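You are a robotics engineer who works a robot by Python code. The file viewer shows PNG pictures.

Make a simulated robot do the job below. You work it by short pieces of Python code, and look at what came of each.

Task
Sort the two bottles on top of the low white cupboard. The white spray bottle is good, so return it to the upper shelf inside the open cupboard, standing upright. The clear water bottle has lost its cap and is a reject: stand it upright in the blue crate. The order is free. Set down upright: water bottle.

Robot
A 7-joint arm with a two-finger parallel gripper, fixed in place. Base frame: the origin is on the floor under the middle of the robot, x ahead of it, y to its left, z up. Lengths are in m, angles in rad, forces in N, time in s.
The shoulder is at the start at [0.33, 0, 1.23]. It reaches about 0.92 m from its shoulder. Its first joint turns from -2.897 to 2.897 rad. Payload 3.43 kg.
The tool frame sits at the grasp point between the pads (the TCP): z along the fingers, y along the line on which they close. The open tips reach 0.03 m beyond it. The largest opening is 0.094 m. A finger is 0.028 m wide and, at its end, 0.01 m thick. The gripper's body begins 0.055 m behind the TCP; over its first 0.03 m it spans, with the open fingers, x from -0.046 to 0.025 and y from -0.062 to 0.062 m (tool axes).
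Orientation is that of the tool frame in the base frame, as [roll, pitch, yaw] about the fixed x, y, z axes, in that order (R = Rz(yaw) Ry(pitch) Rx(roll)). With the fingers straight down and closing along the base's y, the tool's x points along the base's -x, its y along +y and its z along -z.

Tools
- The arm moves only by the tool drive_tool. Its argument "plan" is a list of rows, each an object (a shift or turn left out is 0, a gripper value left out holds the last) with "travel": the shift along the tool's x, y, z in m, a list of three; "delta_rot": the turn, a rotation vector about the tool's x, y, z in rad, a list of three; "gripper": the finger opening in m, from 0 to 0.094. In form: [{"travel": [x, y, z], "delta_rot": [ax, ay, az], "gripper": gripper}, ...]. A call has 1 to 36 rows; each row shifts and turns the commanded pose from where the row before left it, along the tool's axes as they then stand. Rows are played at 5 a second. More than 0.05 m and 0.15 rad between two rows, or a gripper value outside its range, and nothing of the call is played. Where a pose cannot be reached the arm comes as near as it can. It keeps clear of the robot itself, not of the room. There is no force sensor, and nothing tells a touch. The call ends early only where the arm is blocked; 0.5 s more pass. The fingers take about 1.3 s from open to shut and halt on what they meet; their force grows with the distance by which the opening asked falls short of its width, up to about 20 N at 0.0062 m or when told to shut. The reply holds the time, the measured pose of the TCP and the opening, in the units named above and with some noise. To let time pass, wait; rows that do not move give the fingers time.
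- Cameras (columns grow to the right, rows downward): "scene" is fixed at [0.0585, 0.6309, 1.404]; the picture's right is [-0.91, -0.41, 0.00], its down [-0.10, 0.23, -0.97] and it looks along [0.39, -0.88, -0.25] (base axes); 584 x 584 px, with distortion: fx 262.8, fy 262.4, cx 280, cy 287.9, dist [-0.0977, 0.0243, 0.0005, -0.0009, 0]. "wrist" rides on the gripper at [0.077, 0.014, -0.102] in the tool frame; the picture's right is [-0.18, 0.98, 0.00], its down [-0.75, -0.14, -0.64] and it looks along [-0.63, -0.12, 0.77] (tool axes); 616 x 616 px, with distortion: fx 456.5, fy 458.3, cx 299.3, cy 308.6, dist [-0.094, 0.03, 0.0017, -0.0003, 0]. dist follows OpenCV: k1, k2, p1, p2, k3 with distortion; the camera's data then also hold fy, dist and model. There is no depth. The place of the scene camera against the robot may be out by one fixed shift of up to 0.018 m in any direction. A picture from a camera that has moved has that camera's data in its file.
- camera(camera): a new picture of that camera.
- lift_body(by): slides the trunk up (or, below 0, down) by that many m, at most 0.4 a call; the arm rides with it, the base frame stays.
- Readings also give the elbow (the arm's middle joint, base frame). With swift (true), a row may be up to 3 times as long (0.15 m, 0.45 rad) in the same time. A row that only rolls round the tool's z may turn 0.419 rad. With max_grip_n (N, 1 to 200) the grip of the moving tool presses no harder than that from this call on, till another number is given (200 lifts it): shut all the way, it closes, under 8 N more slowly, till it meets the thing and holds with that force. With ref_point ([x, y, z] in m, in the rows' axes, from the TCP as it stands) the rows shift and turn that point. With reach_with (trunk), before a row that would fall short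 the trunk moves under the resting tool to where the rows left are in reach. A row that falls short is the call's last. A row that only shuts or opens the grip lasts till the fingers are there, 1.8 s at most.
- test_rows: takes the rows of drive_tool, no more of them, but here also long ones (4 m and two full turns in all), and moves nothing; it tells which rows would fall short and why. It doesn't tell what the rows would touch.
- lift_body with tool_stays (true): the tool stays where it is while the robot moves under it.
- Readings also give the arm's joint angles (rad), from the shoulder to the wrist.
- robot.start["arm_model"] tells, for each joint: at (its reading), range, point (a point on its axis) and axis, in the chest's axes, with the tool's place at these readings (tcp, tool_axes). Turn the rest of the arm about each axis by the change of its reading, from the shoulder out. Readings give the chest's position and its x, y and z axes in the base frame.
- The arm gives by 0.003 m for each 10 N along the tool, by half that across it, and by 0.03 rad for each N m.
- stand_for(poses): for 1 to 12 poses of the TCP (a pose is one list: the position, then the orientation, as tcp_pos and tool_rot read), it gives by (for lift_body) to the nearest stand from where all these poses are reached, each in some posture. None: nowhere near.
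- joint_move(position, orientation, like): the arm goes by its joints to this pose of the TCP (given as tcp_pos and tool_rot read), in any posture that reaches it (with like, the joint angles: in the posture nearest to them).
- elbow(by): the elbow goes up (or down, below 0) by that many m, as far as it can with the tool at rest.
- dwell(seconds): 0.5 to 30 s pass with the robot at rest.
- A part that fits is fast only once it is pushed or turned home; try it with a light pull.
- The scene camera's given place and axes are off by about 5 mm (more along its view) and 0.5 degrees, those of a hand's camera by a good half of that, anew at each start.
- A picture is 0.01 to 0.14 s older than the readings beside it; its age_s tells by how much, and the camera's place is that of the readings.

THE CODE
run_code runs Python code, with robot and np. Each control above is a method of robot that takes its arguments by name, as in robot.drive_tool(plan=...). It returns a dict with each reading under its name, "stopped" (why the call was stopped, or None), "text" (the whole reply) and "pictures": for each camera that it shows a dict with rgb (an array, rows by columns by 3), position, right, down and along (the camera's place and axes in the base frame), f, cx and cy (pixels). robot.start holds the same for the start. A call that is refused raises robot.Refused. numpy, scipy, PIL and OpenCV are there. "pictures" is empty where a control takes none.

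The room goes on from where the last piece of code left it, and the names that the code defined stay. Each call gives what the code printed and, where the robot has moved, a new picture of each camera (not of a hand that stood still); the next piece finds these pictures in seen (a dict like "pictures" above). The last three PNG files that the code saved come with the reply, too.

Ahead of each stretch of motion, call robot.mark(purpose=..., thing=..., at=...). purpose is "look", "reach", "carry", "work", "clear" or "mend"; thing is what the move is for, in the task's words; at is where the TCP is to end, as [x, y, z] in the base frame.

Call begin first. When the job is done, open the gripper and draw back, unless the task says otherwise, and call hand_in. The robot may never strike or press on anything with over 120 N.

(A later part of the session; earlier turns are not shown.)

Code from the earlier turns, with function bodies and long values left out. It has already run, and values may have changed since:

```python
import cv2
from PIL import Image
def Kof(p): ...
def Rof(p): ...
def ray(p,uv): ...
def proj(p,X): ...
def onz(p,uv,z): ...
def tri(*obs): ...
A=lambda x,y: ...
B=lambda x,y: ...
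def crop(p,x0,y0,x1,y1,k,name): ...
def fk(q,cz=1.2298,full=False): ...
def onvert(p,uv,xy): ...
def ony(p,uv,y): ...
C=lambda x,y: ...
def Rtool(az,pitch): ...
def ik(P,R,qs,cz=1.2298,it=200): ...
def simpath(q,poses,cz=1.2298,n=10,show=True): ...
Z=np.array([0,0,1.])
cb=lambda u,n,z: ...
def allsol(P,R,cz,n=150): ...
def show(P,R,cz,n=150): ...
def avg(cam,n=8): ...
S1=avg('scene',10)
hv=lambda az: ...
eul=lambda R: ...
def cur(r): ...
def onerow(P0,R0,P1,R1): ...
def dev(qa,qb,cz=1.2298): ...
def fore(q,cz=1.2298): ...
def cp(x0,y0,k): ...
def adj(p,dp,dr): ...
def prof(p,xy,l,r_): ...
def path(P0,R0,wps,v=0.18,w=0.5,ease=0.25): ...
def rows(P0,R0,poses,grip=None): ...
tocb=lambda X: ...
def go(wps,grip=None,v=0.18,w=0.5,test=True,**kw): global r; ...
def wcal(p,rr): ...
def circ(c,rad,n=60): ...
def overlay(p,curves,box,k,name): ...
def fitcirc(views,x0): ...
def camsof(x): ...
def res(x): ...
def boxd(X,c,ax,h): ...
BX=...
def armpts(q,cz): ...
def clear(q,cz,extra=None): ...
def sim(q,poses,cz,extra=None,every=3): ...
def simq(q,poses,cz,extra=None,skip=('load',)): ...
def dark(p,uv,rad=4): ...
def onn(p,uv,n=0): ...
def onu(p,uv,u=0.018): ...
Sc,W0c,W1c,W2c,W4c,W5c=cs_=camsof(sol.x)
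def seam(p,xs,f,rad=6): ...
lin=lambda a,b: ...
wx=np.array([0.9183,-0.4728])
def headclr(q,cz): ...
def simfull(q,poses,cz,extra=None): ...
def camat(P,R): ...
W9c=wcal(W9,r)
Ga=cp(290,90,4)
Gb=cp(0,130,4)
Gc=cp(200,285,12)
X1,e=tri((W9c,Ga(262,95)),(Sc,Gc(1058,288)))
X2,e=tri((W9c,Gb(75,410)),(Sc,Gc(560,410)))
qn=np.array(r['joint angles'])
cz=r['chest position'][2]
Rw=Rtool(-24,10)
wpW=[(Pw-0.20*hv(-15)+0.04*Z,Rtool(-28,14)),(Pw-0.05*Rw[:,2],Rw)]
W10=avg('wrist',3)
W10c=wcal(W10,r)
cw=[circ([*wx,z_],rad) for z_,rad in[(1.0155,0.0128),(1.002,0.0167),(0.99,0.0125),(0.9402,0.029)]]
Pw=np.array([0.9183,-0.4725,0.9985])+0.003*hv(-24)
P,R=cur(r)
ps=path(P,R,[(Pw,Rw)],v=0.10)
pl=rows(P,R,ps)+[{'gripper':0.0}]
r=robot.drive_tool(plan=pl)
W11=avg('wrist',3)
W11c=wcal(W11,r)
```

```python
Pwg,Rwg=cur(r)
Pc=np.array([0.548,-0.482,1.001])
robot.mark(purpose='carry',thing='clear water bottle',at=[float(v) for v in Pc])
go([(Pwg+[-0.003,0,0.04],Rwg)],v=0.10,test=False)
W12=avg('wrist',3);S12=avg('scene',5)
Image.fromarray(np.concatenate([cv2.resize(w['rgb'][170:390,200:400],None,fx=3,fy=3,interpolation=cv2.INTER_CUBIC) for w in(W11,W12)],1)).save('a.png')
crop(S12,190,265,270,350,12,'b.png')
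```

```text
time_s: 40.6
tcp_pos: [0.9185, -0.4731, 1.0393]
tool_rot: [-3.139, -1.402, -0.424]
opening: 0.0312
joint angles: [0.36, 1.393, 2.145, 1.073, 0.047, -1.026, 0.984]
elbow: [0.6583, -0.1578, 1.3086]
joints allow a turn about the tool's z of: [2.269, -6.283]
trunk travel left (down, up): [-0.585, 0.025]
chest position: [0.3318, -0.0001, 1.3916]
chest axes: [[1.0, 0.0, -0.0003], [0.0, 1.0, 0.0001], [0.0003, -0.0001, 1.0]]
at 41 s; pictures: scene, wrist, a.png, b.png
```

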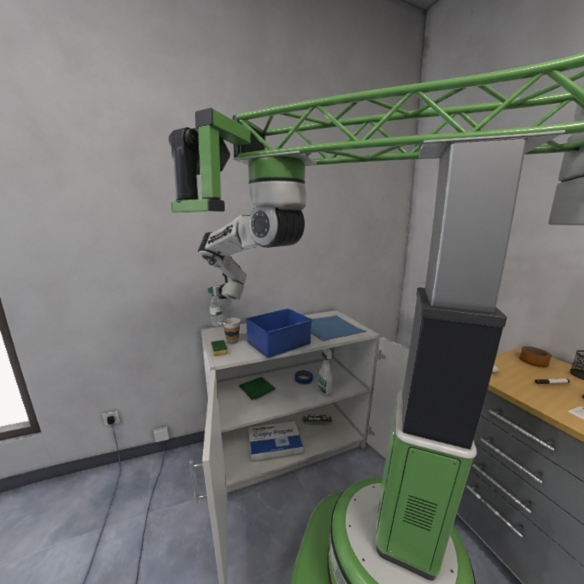

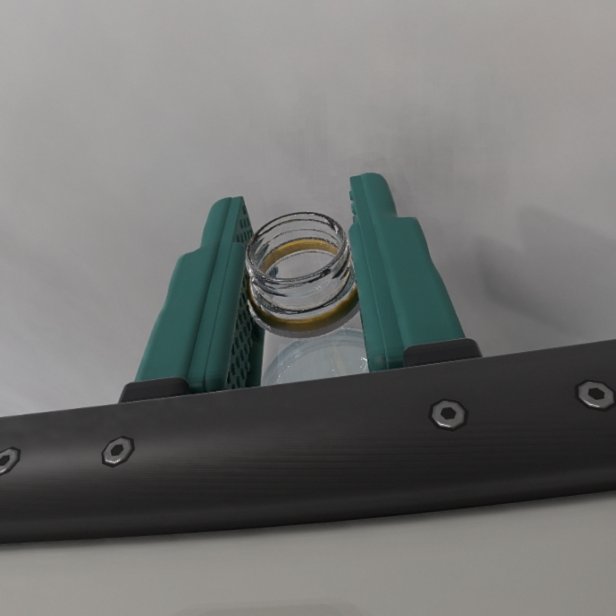

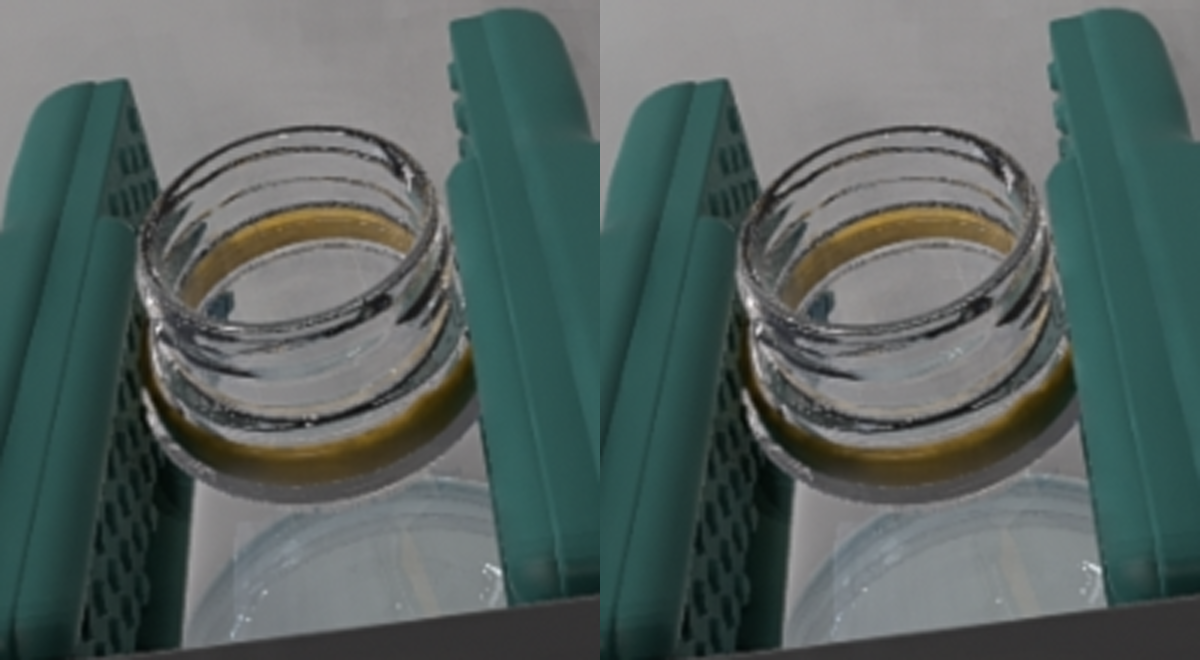

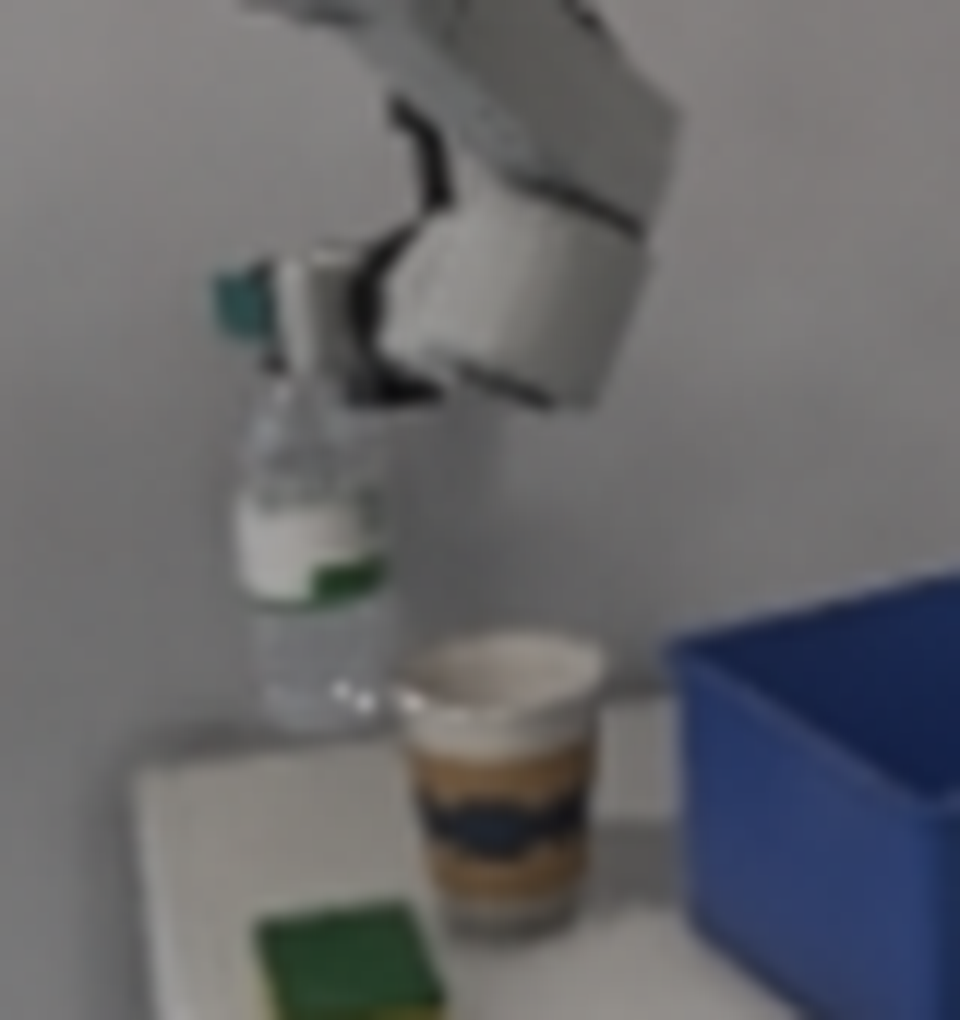

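```python
P,R=cur(r);qn=np.array(r['joint angles']);cz=r['chest position'][2]
crT=np.array([onz(Sc,a,0.933) for a in [A(612,507),A(468,408),A(757,342),A(922,413)]]);cc=crT.mean(0);print(cc)
e1=X2-X1;e1[2]=0;e1/=np.linalg.norm(e1);e2=np.array([e1[1],-e1[0],0]);cw_=(X1+X2)/2-0.093*e2;print(cw_,e1)
cc=np.r_[(cc[:2]+cw_[:2])/2,0.87]
BX.pop('crate',None)
for n,c,h in[('crB',cc+.096*e2,[.135,.006,.064]),('crF',cc-.096*e2,[.135,.006,.064]),('crL',cc+.13*e1,[.006,.1,.064]),('crR',cc-.13*e1,[.006,.1,.064])]:BX[n]=(c,[e1,e2,Z],h)
loadw=(np.concatenate([circ([0.9183,-0.4725,z_],0.033,13) for z_ in np.linspace(0.806,0.94,8)])-Pwg)@Rwg
pit=9.5
Pc=np.r_[cc[:2]+0.008*e2[:2],1.001]
wpC=[(np.array([0.875,-0.495,1.125]),Rtool(-26,pit)),(np.array([0.76,-0.505,1.163]),Rtool(-34,pit)),(Pc+[0.045,-0.006,0.16],Rtool(-48,pit)),(Pc+[0.003,0,0.10],Rtool(-52,pit)),(Pc+[0,0,0.013],Rtool(-52,pit))]
ps=path(P,R,wpC,v=0.14);print(len(ps),Pc)
q=qn
for i,(P_,R_) in enumerate(ps):
    q,e=ik(P_,R_,q,cz)
    if i%2==0 or i==len(ps)-1:print(i,np.round(P_,3),np.round(q,2),headclr(q,cz),clear(q,cz,loadw)[:2])
pp=np.array([P]+[p[0] for p in ps]);print('acc',np.linalg.norm(np.diff(pp[:,:2],2,axis=0),axis=1).max()/0.04)
print(robot.test_rows(plan=rows(P,R,ps))['text'])
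```

```text
[ 0.5383 -0.4736  0.933 ]
[ 0.5412 -0.4738  0.9327] [0.515  0.8572 0.    ]
24 [ 0.5466 -0.4778  1.001 ]
0 [ 0.918 -0.474  1.043] [ 0.36  1.4   2.14  1.08  0.04 -1.03  0.99] -0.02 [(0.031, 'load', 'wall'), (0.045, 'load', 'top')]
2 [ 0.908 -0.482  1.075] [ 0.34  1.47  2.13  1.17 -0.01 -1.07  1.03] -0.022 [(0.032, 'load', 'wall'), (0.077, 'load', 'top')]
4 [ 0.882 -0.493  1.118] [ 0.33  1.56  2.11  1.32 -0.08 -1.14  1.07] -0.025 [(0.042, 'load', 'wall'), (0.07, 'load', 'cup')]
6 [ 0.842 -0.5    1.144] [ 0.32  1.62  2.1   1.48 -0.11 -1.22  1.08] -0.027 [(0.06, 'load', 'cup'), (0.066, 'load', 'wall')]
8 [ 0.786 -0.504  1.161] [ 0.32  1.67  2.09  1.66 -0.12 -1.31  1.07] -0.026 [(0.058, 'load', 'cup'), (0.095, 'load', 'crB')]
10 [ 0.732 -0.504  1.163] [ 0.33  1.69  2.08  1.8  -0.1  -1.4   1.06] -0.024 [(0.056, 'load', 'crB'), (0.064, 'load', 'cup')]
12 [ 0.673 -0.497  1.163] [ 0.35  1.7   2.09  1.95 -0.07 -1.5   1.05] -0.02 [(0.036, 'load', 'crB'), (0.057, 'load', 'crL')]
14 [ 0.619 -0.488  1.162] [ 0.39  1.69  2.1   2.08 -0.04 -1.58  1.04] -0.013 [(0.036, 'load', 'crB'), (0.071, 'load', 'crL')]
16 [ 0.576 -0.482  1.153] [ 0.43  1.67  2.11  2.16  0.   -1.65  1.04] -0.005 [(0.037, 'load', 'crB'), (0.082, 'load', 'crL')]
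18 [ 0.55  -0.478  1.1  ] [ 0.49  1.56  2.21  2.12  0.12 -1.69  1.01] 0.005 [(0.05, 'load', 'crB'), (0.064, 'load', 'crF')]
20 [ 0.547 -0.478  1.05 ] [ 0.52  1.45  2.27  2.02  0.2  -1.68  0.98] 0.01 [(0.051, 'load', 'top'), (0.052, 'load', 'crB')]
22 [ 0.547 -0.478  1.018] [ 0.54  1.39  2.31  1.95  0.24 -1.67  0.95] 0.013 [(0.02, 'load', 'top'), (0.051, 'hand', 'crF')]
23 [ 0.547 -0.478  1.014] [ 0.54  1.38  2.31  1.94  0.25 -1.67  0.95] 0.013 [(0.016, 'load', 'top'), (0.047, 'hand', 'crF')]
acc 0.24174351755507087
every row is in reach
at 41 s; pictures: scene, wrist
```

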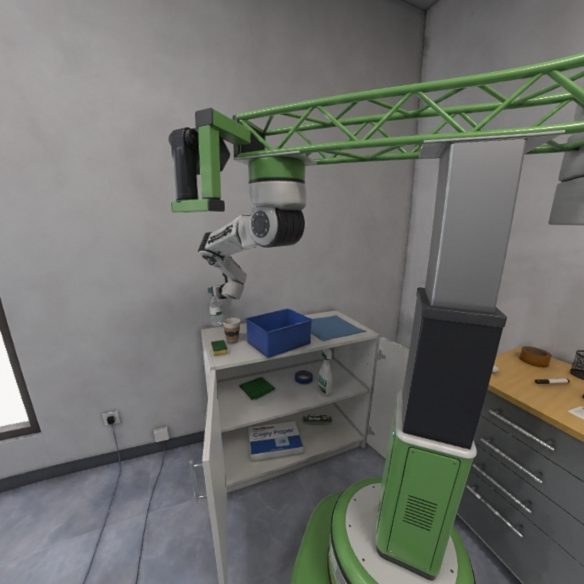

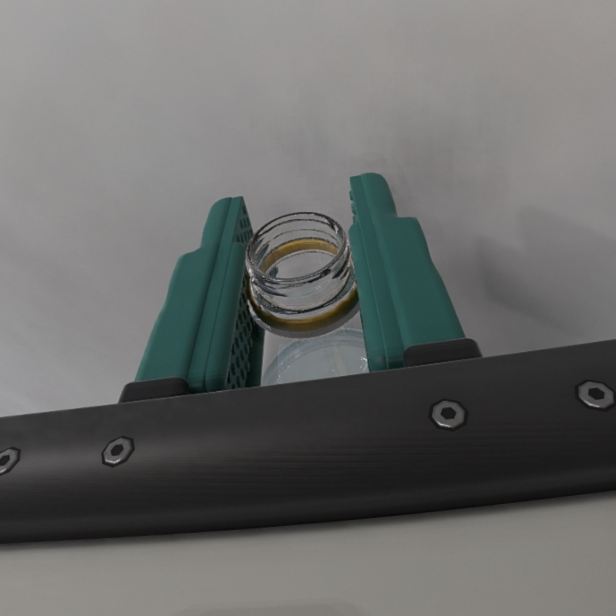

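```python
robot.mark(purpose='carry',thing='clear water bottle',at=[float(v) for v in Pc])
wpC[-1]=(Pc+[0,0,0.015],Rtool(-52,pit))
go(wpC,v=0.14,test=False)
W13=avg('wrist',3);S13=avg('scene',5)
Image.fromarray(np.concatenate([cv2.resize(w['rgb'][170:390,200:400],None,fx=3,fy=3,interpolation=cv2.INTER_CUBIC) for w in(W12,W13)],1)).save('a.png')
crop(S13,210,265,340,365,9,'b.png')
```

```text
time_s: 45.7
tcp_pos: [0.5472, -0.4791, 1.0151]
tool_rot: [3.105, -1.403, -0.874]
opening: 0.0312
joint angles: [0.501, 1.358, 2.278, 1.946, 0.281, -1.648, 1.0]
elbow: [0.6319, -0.1986, 1.2898]
joints allow a turn about the tool's z of: [2.443, -5.411]
trunk travel left (down, up): [-0.585, 0.025]
chest position: [0.3316, -0.0002, 1.3914]
chest axes: [[1.0, 0.0, -0.0002], [0.0, 1.0, 0.0001], [0.0002, -0.0001, 1.0]]
at 46 s; pictures: scene, wrist, a.png, b.png
```

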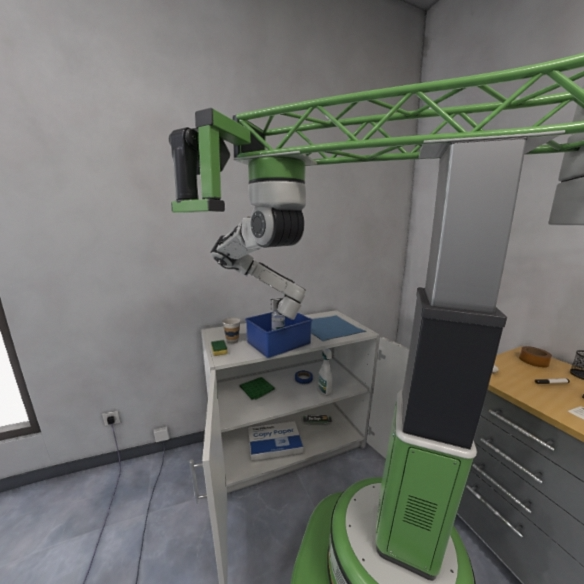

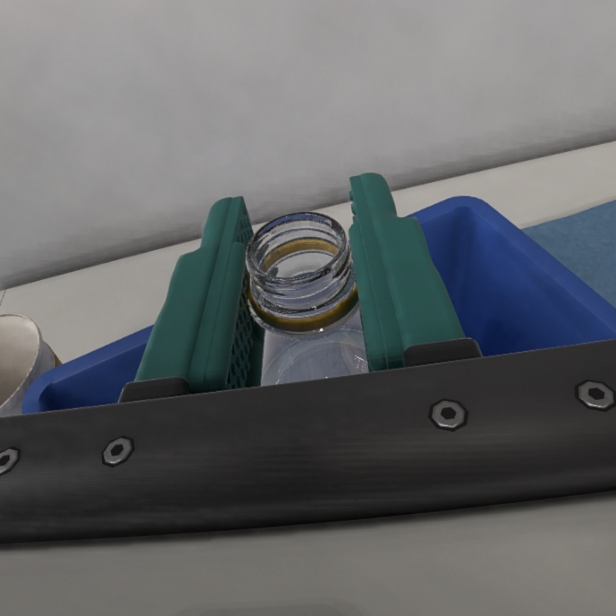

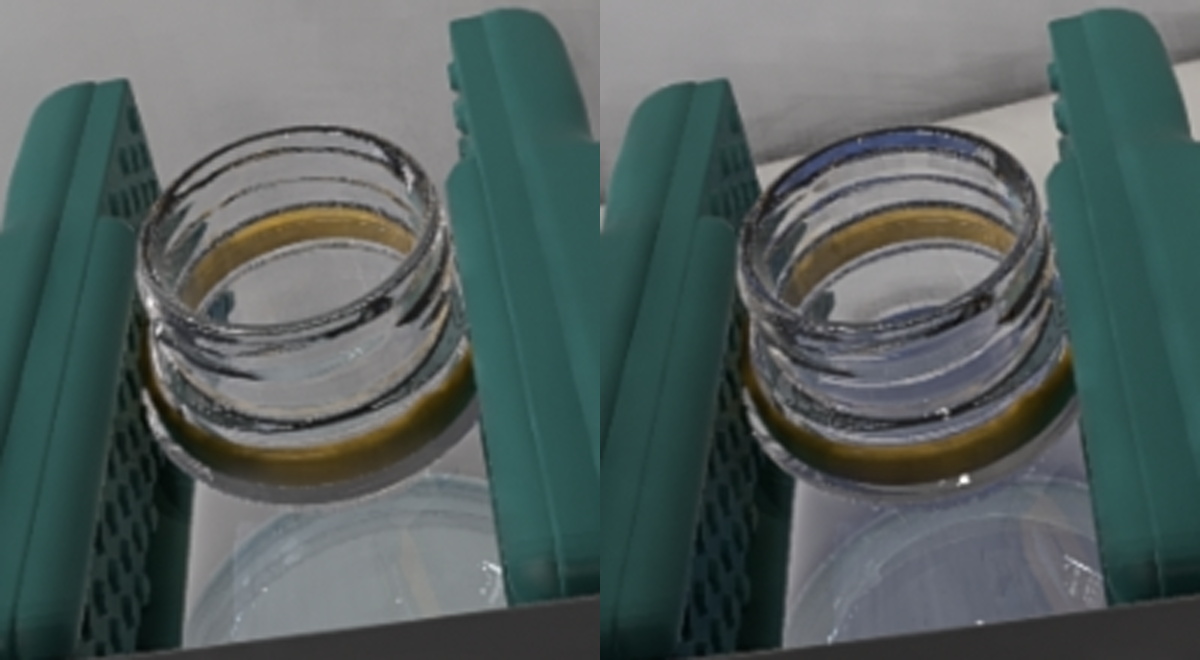

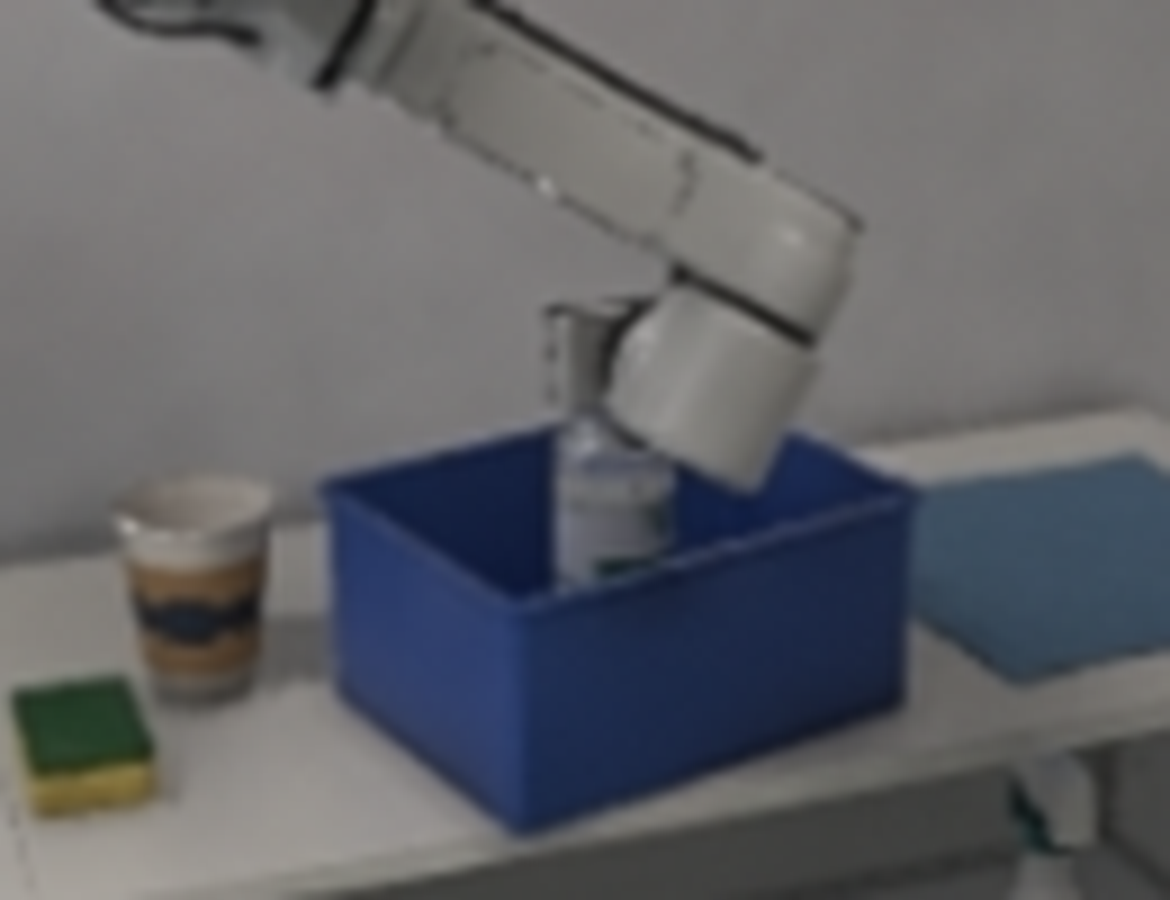

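```python
P,R=cur(r)
robot.mark(purpose='carry',thing='clear water bottle',at=[float(v) for v in P-0.015*Z])
pl=[{'travel':[float(v) for v in R.T@(-d*Z)]} for d in(0.004,0.004,0.003,0.002,0.002)]
r=robot.drive_tool(plan=pl);print(r['text'])
W14=avg('wrist',3)
Image.fromarray(np.concatenate([cv2.resize(w['rgb'][170:390,200:400],None,fx=3,fy=3,interpolation=cv2.INTER_CUBIC) for w in(W13,W14)],1)).save('a.png')
g=lambda w:w['rgb'][215:335,250:352].astype(np.float32).mean(2)
print(cv2.phaseCorrelate(g(W13),g(W14)))
```

```text
time_s: 46.9
tcp_pos: [0.5466, -0.4803, 1.0047]
tool_rot: [3.107, -1.408, -0.876]
opening: 0.0312
joint angles: [0.508, 1.33, 2.29, 1.915, 0.302, -1.642, 0.991]
elbow: [0.6259, -0.1986, 1.2811]
joints allow a turn about the tool's z of: [2.269, -5.411]
trunk travel left (down, up): [-0.585, 0.025]
chest position: [0.3313, 0.0, 1.3916]
chest axes: [[1.0, 0.0, 0.0], [0.0, 1.0, 0.0], [0.0, 0.0, 1.0]]
((0.010205394651464417, -0.15645439006620876), 0.8750438126516931)
at 47 s; pictures: scene, wrist, a.png
```

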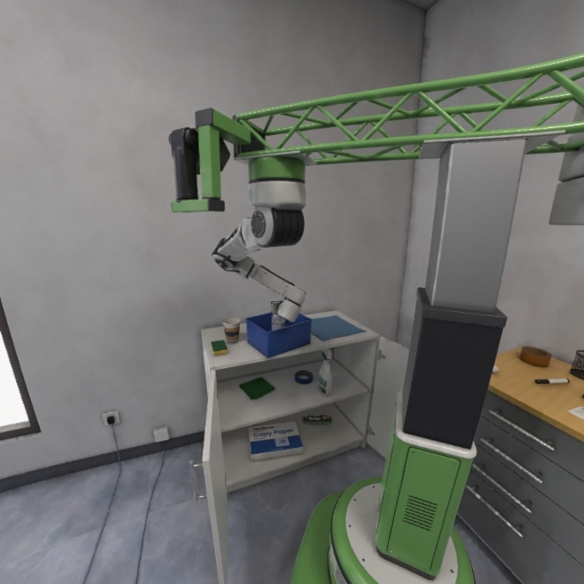

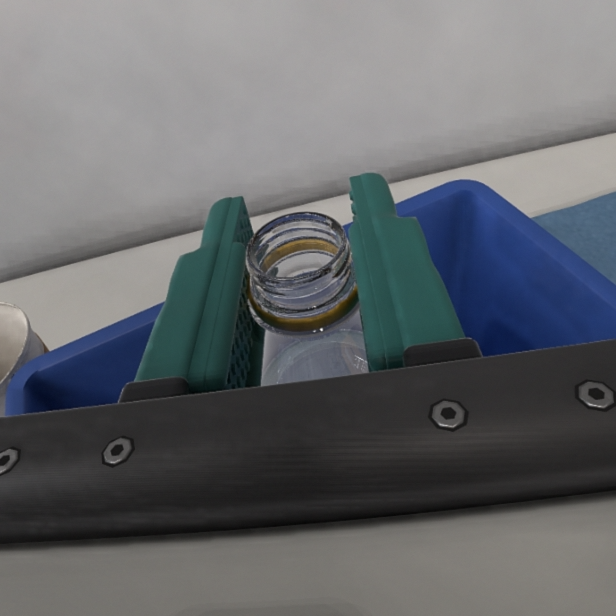

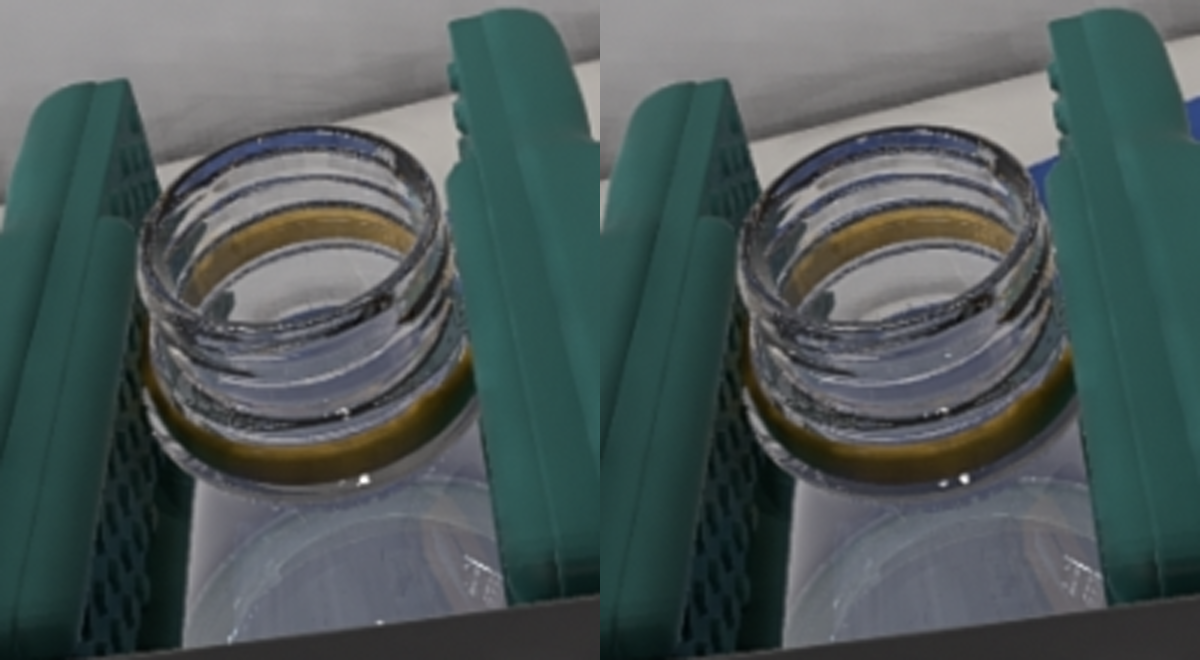

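```python
P,R=cur(r)
Pe=P-0.13*hv(-52)+0.06*Z
ps=path(P,R,[(P-0.06*hv(-52)+0.015*Z,R),(Pe,Rtool(-56,10))],v=0.15)
print(simfull(np.array(r['joint angles']),ps,cz))
robot.mark(purpose='clear',thing='clear water bottle',at=[float(v) for v in Pe])
pl=[{'gripper':0.08}]+rows(P,R,ps)
t=robot.test_rows(plan=pl)['text'];print(t)
if 'every row' in t:
    r=robot.drive_tool(plan=pl);print(r['text'])
    S15=avg('scene',6);W15=avg('wrist',3);W15c=wcal(W15,r)
    Image.fromarray(np.concatenate([cv2.resize(s['rgb'][280:470,190:390],None,fx=4,fy=4,interpolation=cv2.INTER_CUBIC) for s in(S1,S15)],1)).save('a.png')
    c=P-0.003*hv(-52);dz=P[2]-Pwg[2]
    overlay(W15c,[circ([c[0],c[1],z_+dz],rad) for z_,rad in[(1.0155,0.0128),(1.002,0.0167),(0.9402,0.029),(0.812,0.031)]],(150,80,470,420),3,'b.png')
```

```text
(array([ 0.5015,  1.3793,  2.366 ,  2.3756,  0.36  , -2.0067,  1.0781]), (0.037, 'hand', 'crF'), np.float64(0.0), np.float64(0.0), np.float64(0.005))
every row is in reach
time_s: 50.3
tcp_pos: [0.465, -0.3756, 1.0613]
tool_rot: [3.14, -1.39, -0.97]
opening: 0.0797
joint angles: [0.115, 1.103, 2.264, 2.421, 0.623, -1.742, 1.501]
elbow: [0.6465, -0.0674, 1.2026]
joints allow a turn about the tool's z of: [1.92, -5.236]
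trunk travel left (down, up): [-0.585, 0.025]
chest position: [0.3303, -0.0002, 1.3884]
chest axes: [[1.0, 0.0001, -0.0002], [-0.0001, 1.0, 0.0], [0.0002, 0.0, 1.0]]
at 50 s; pictures: scene, wrist, a.png, b.png
```

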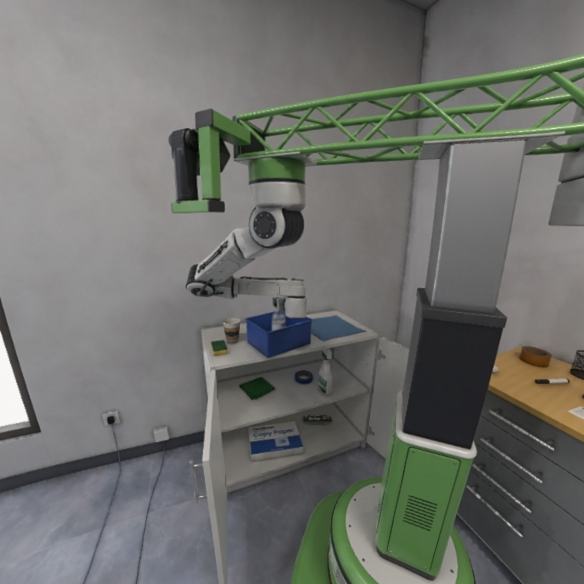

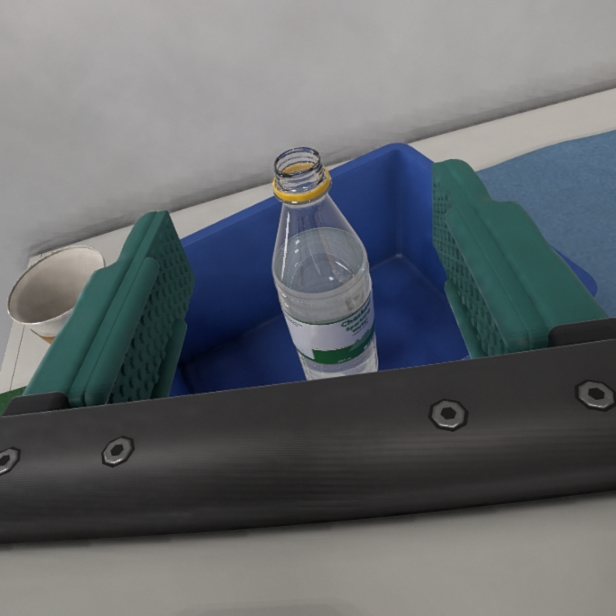

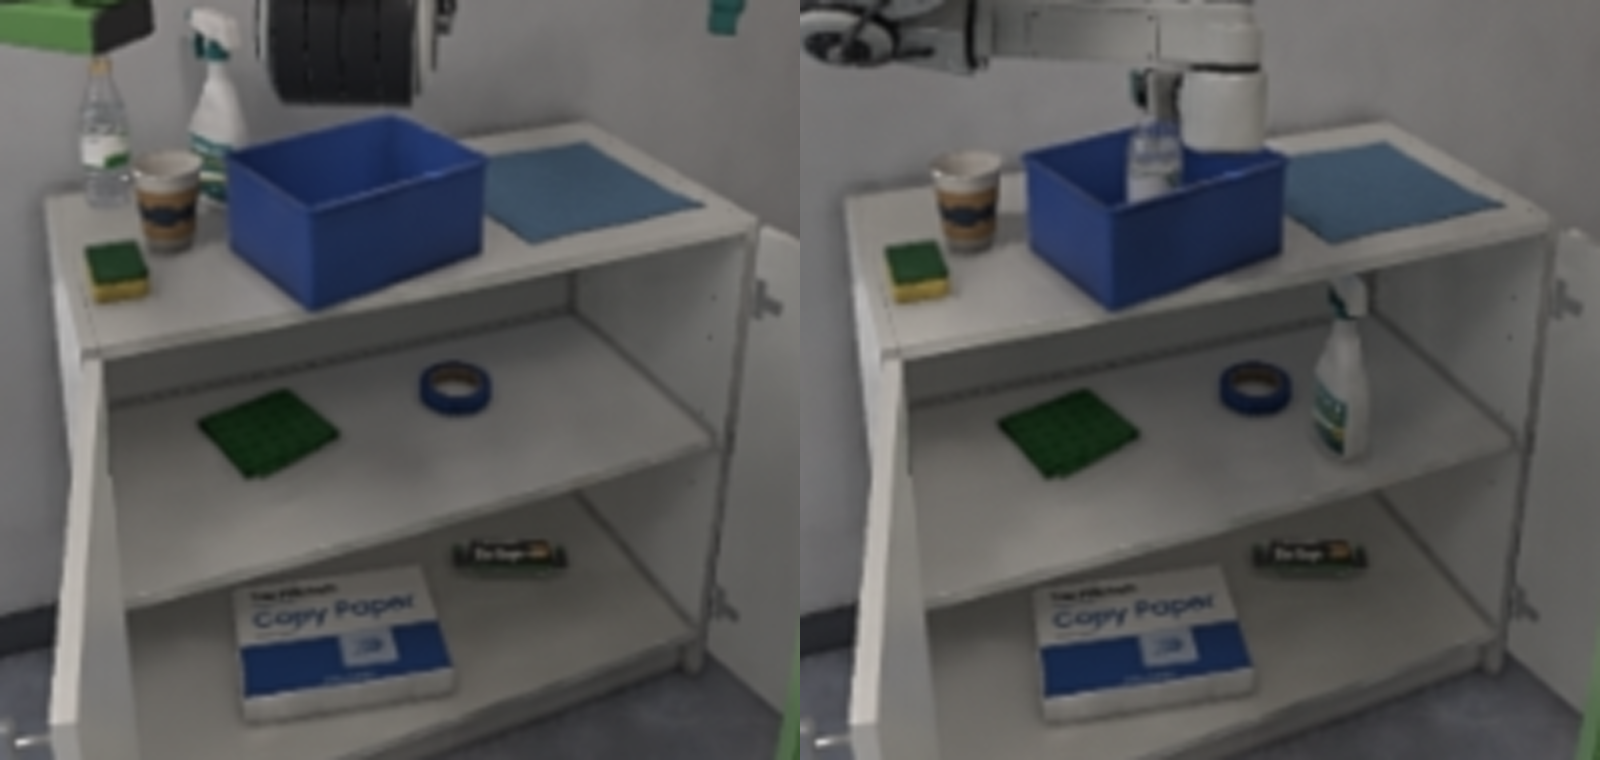

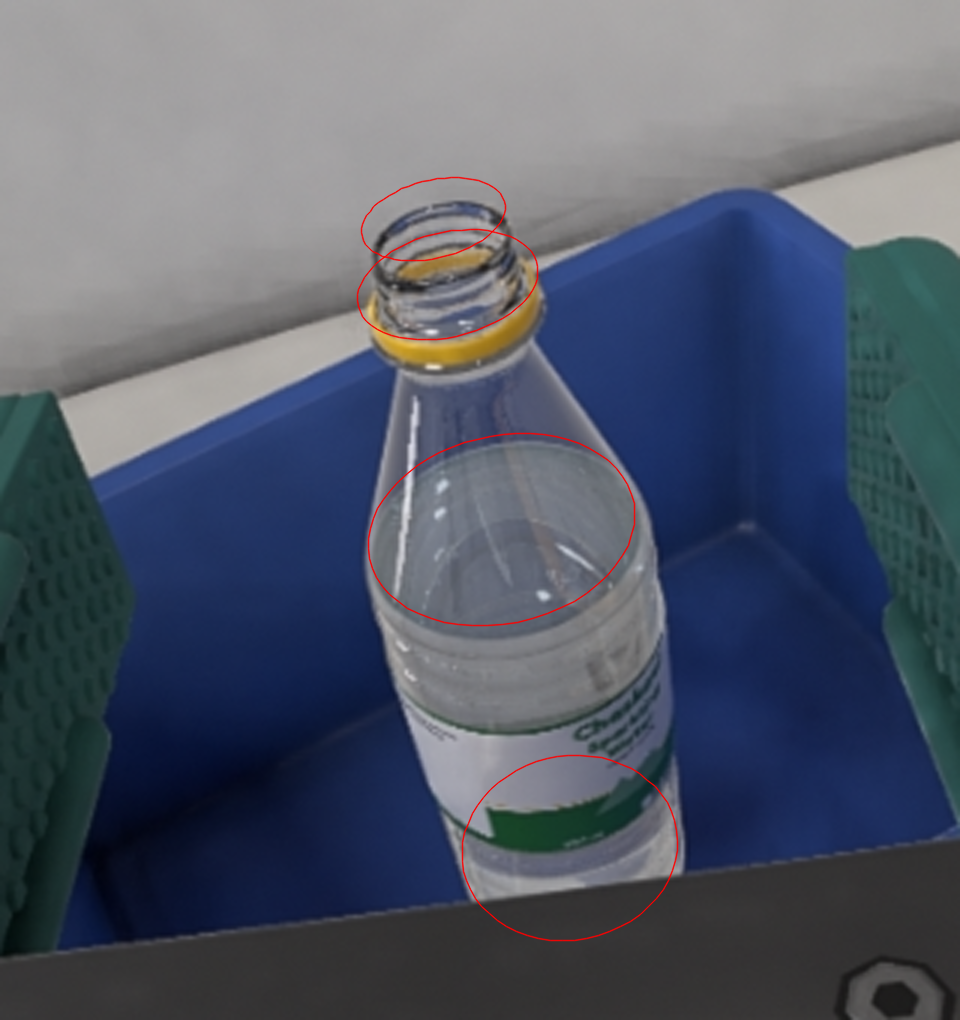

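Request:
hand_in()

```text
Handed in.
```

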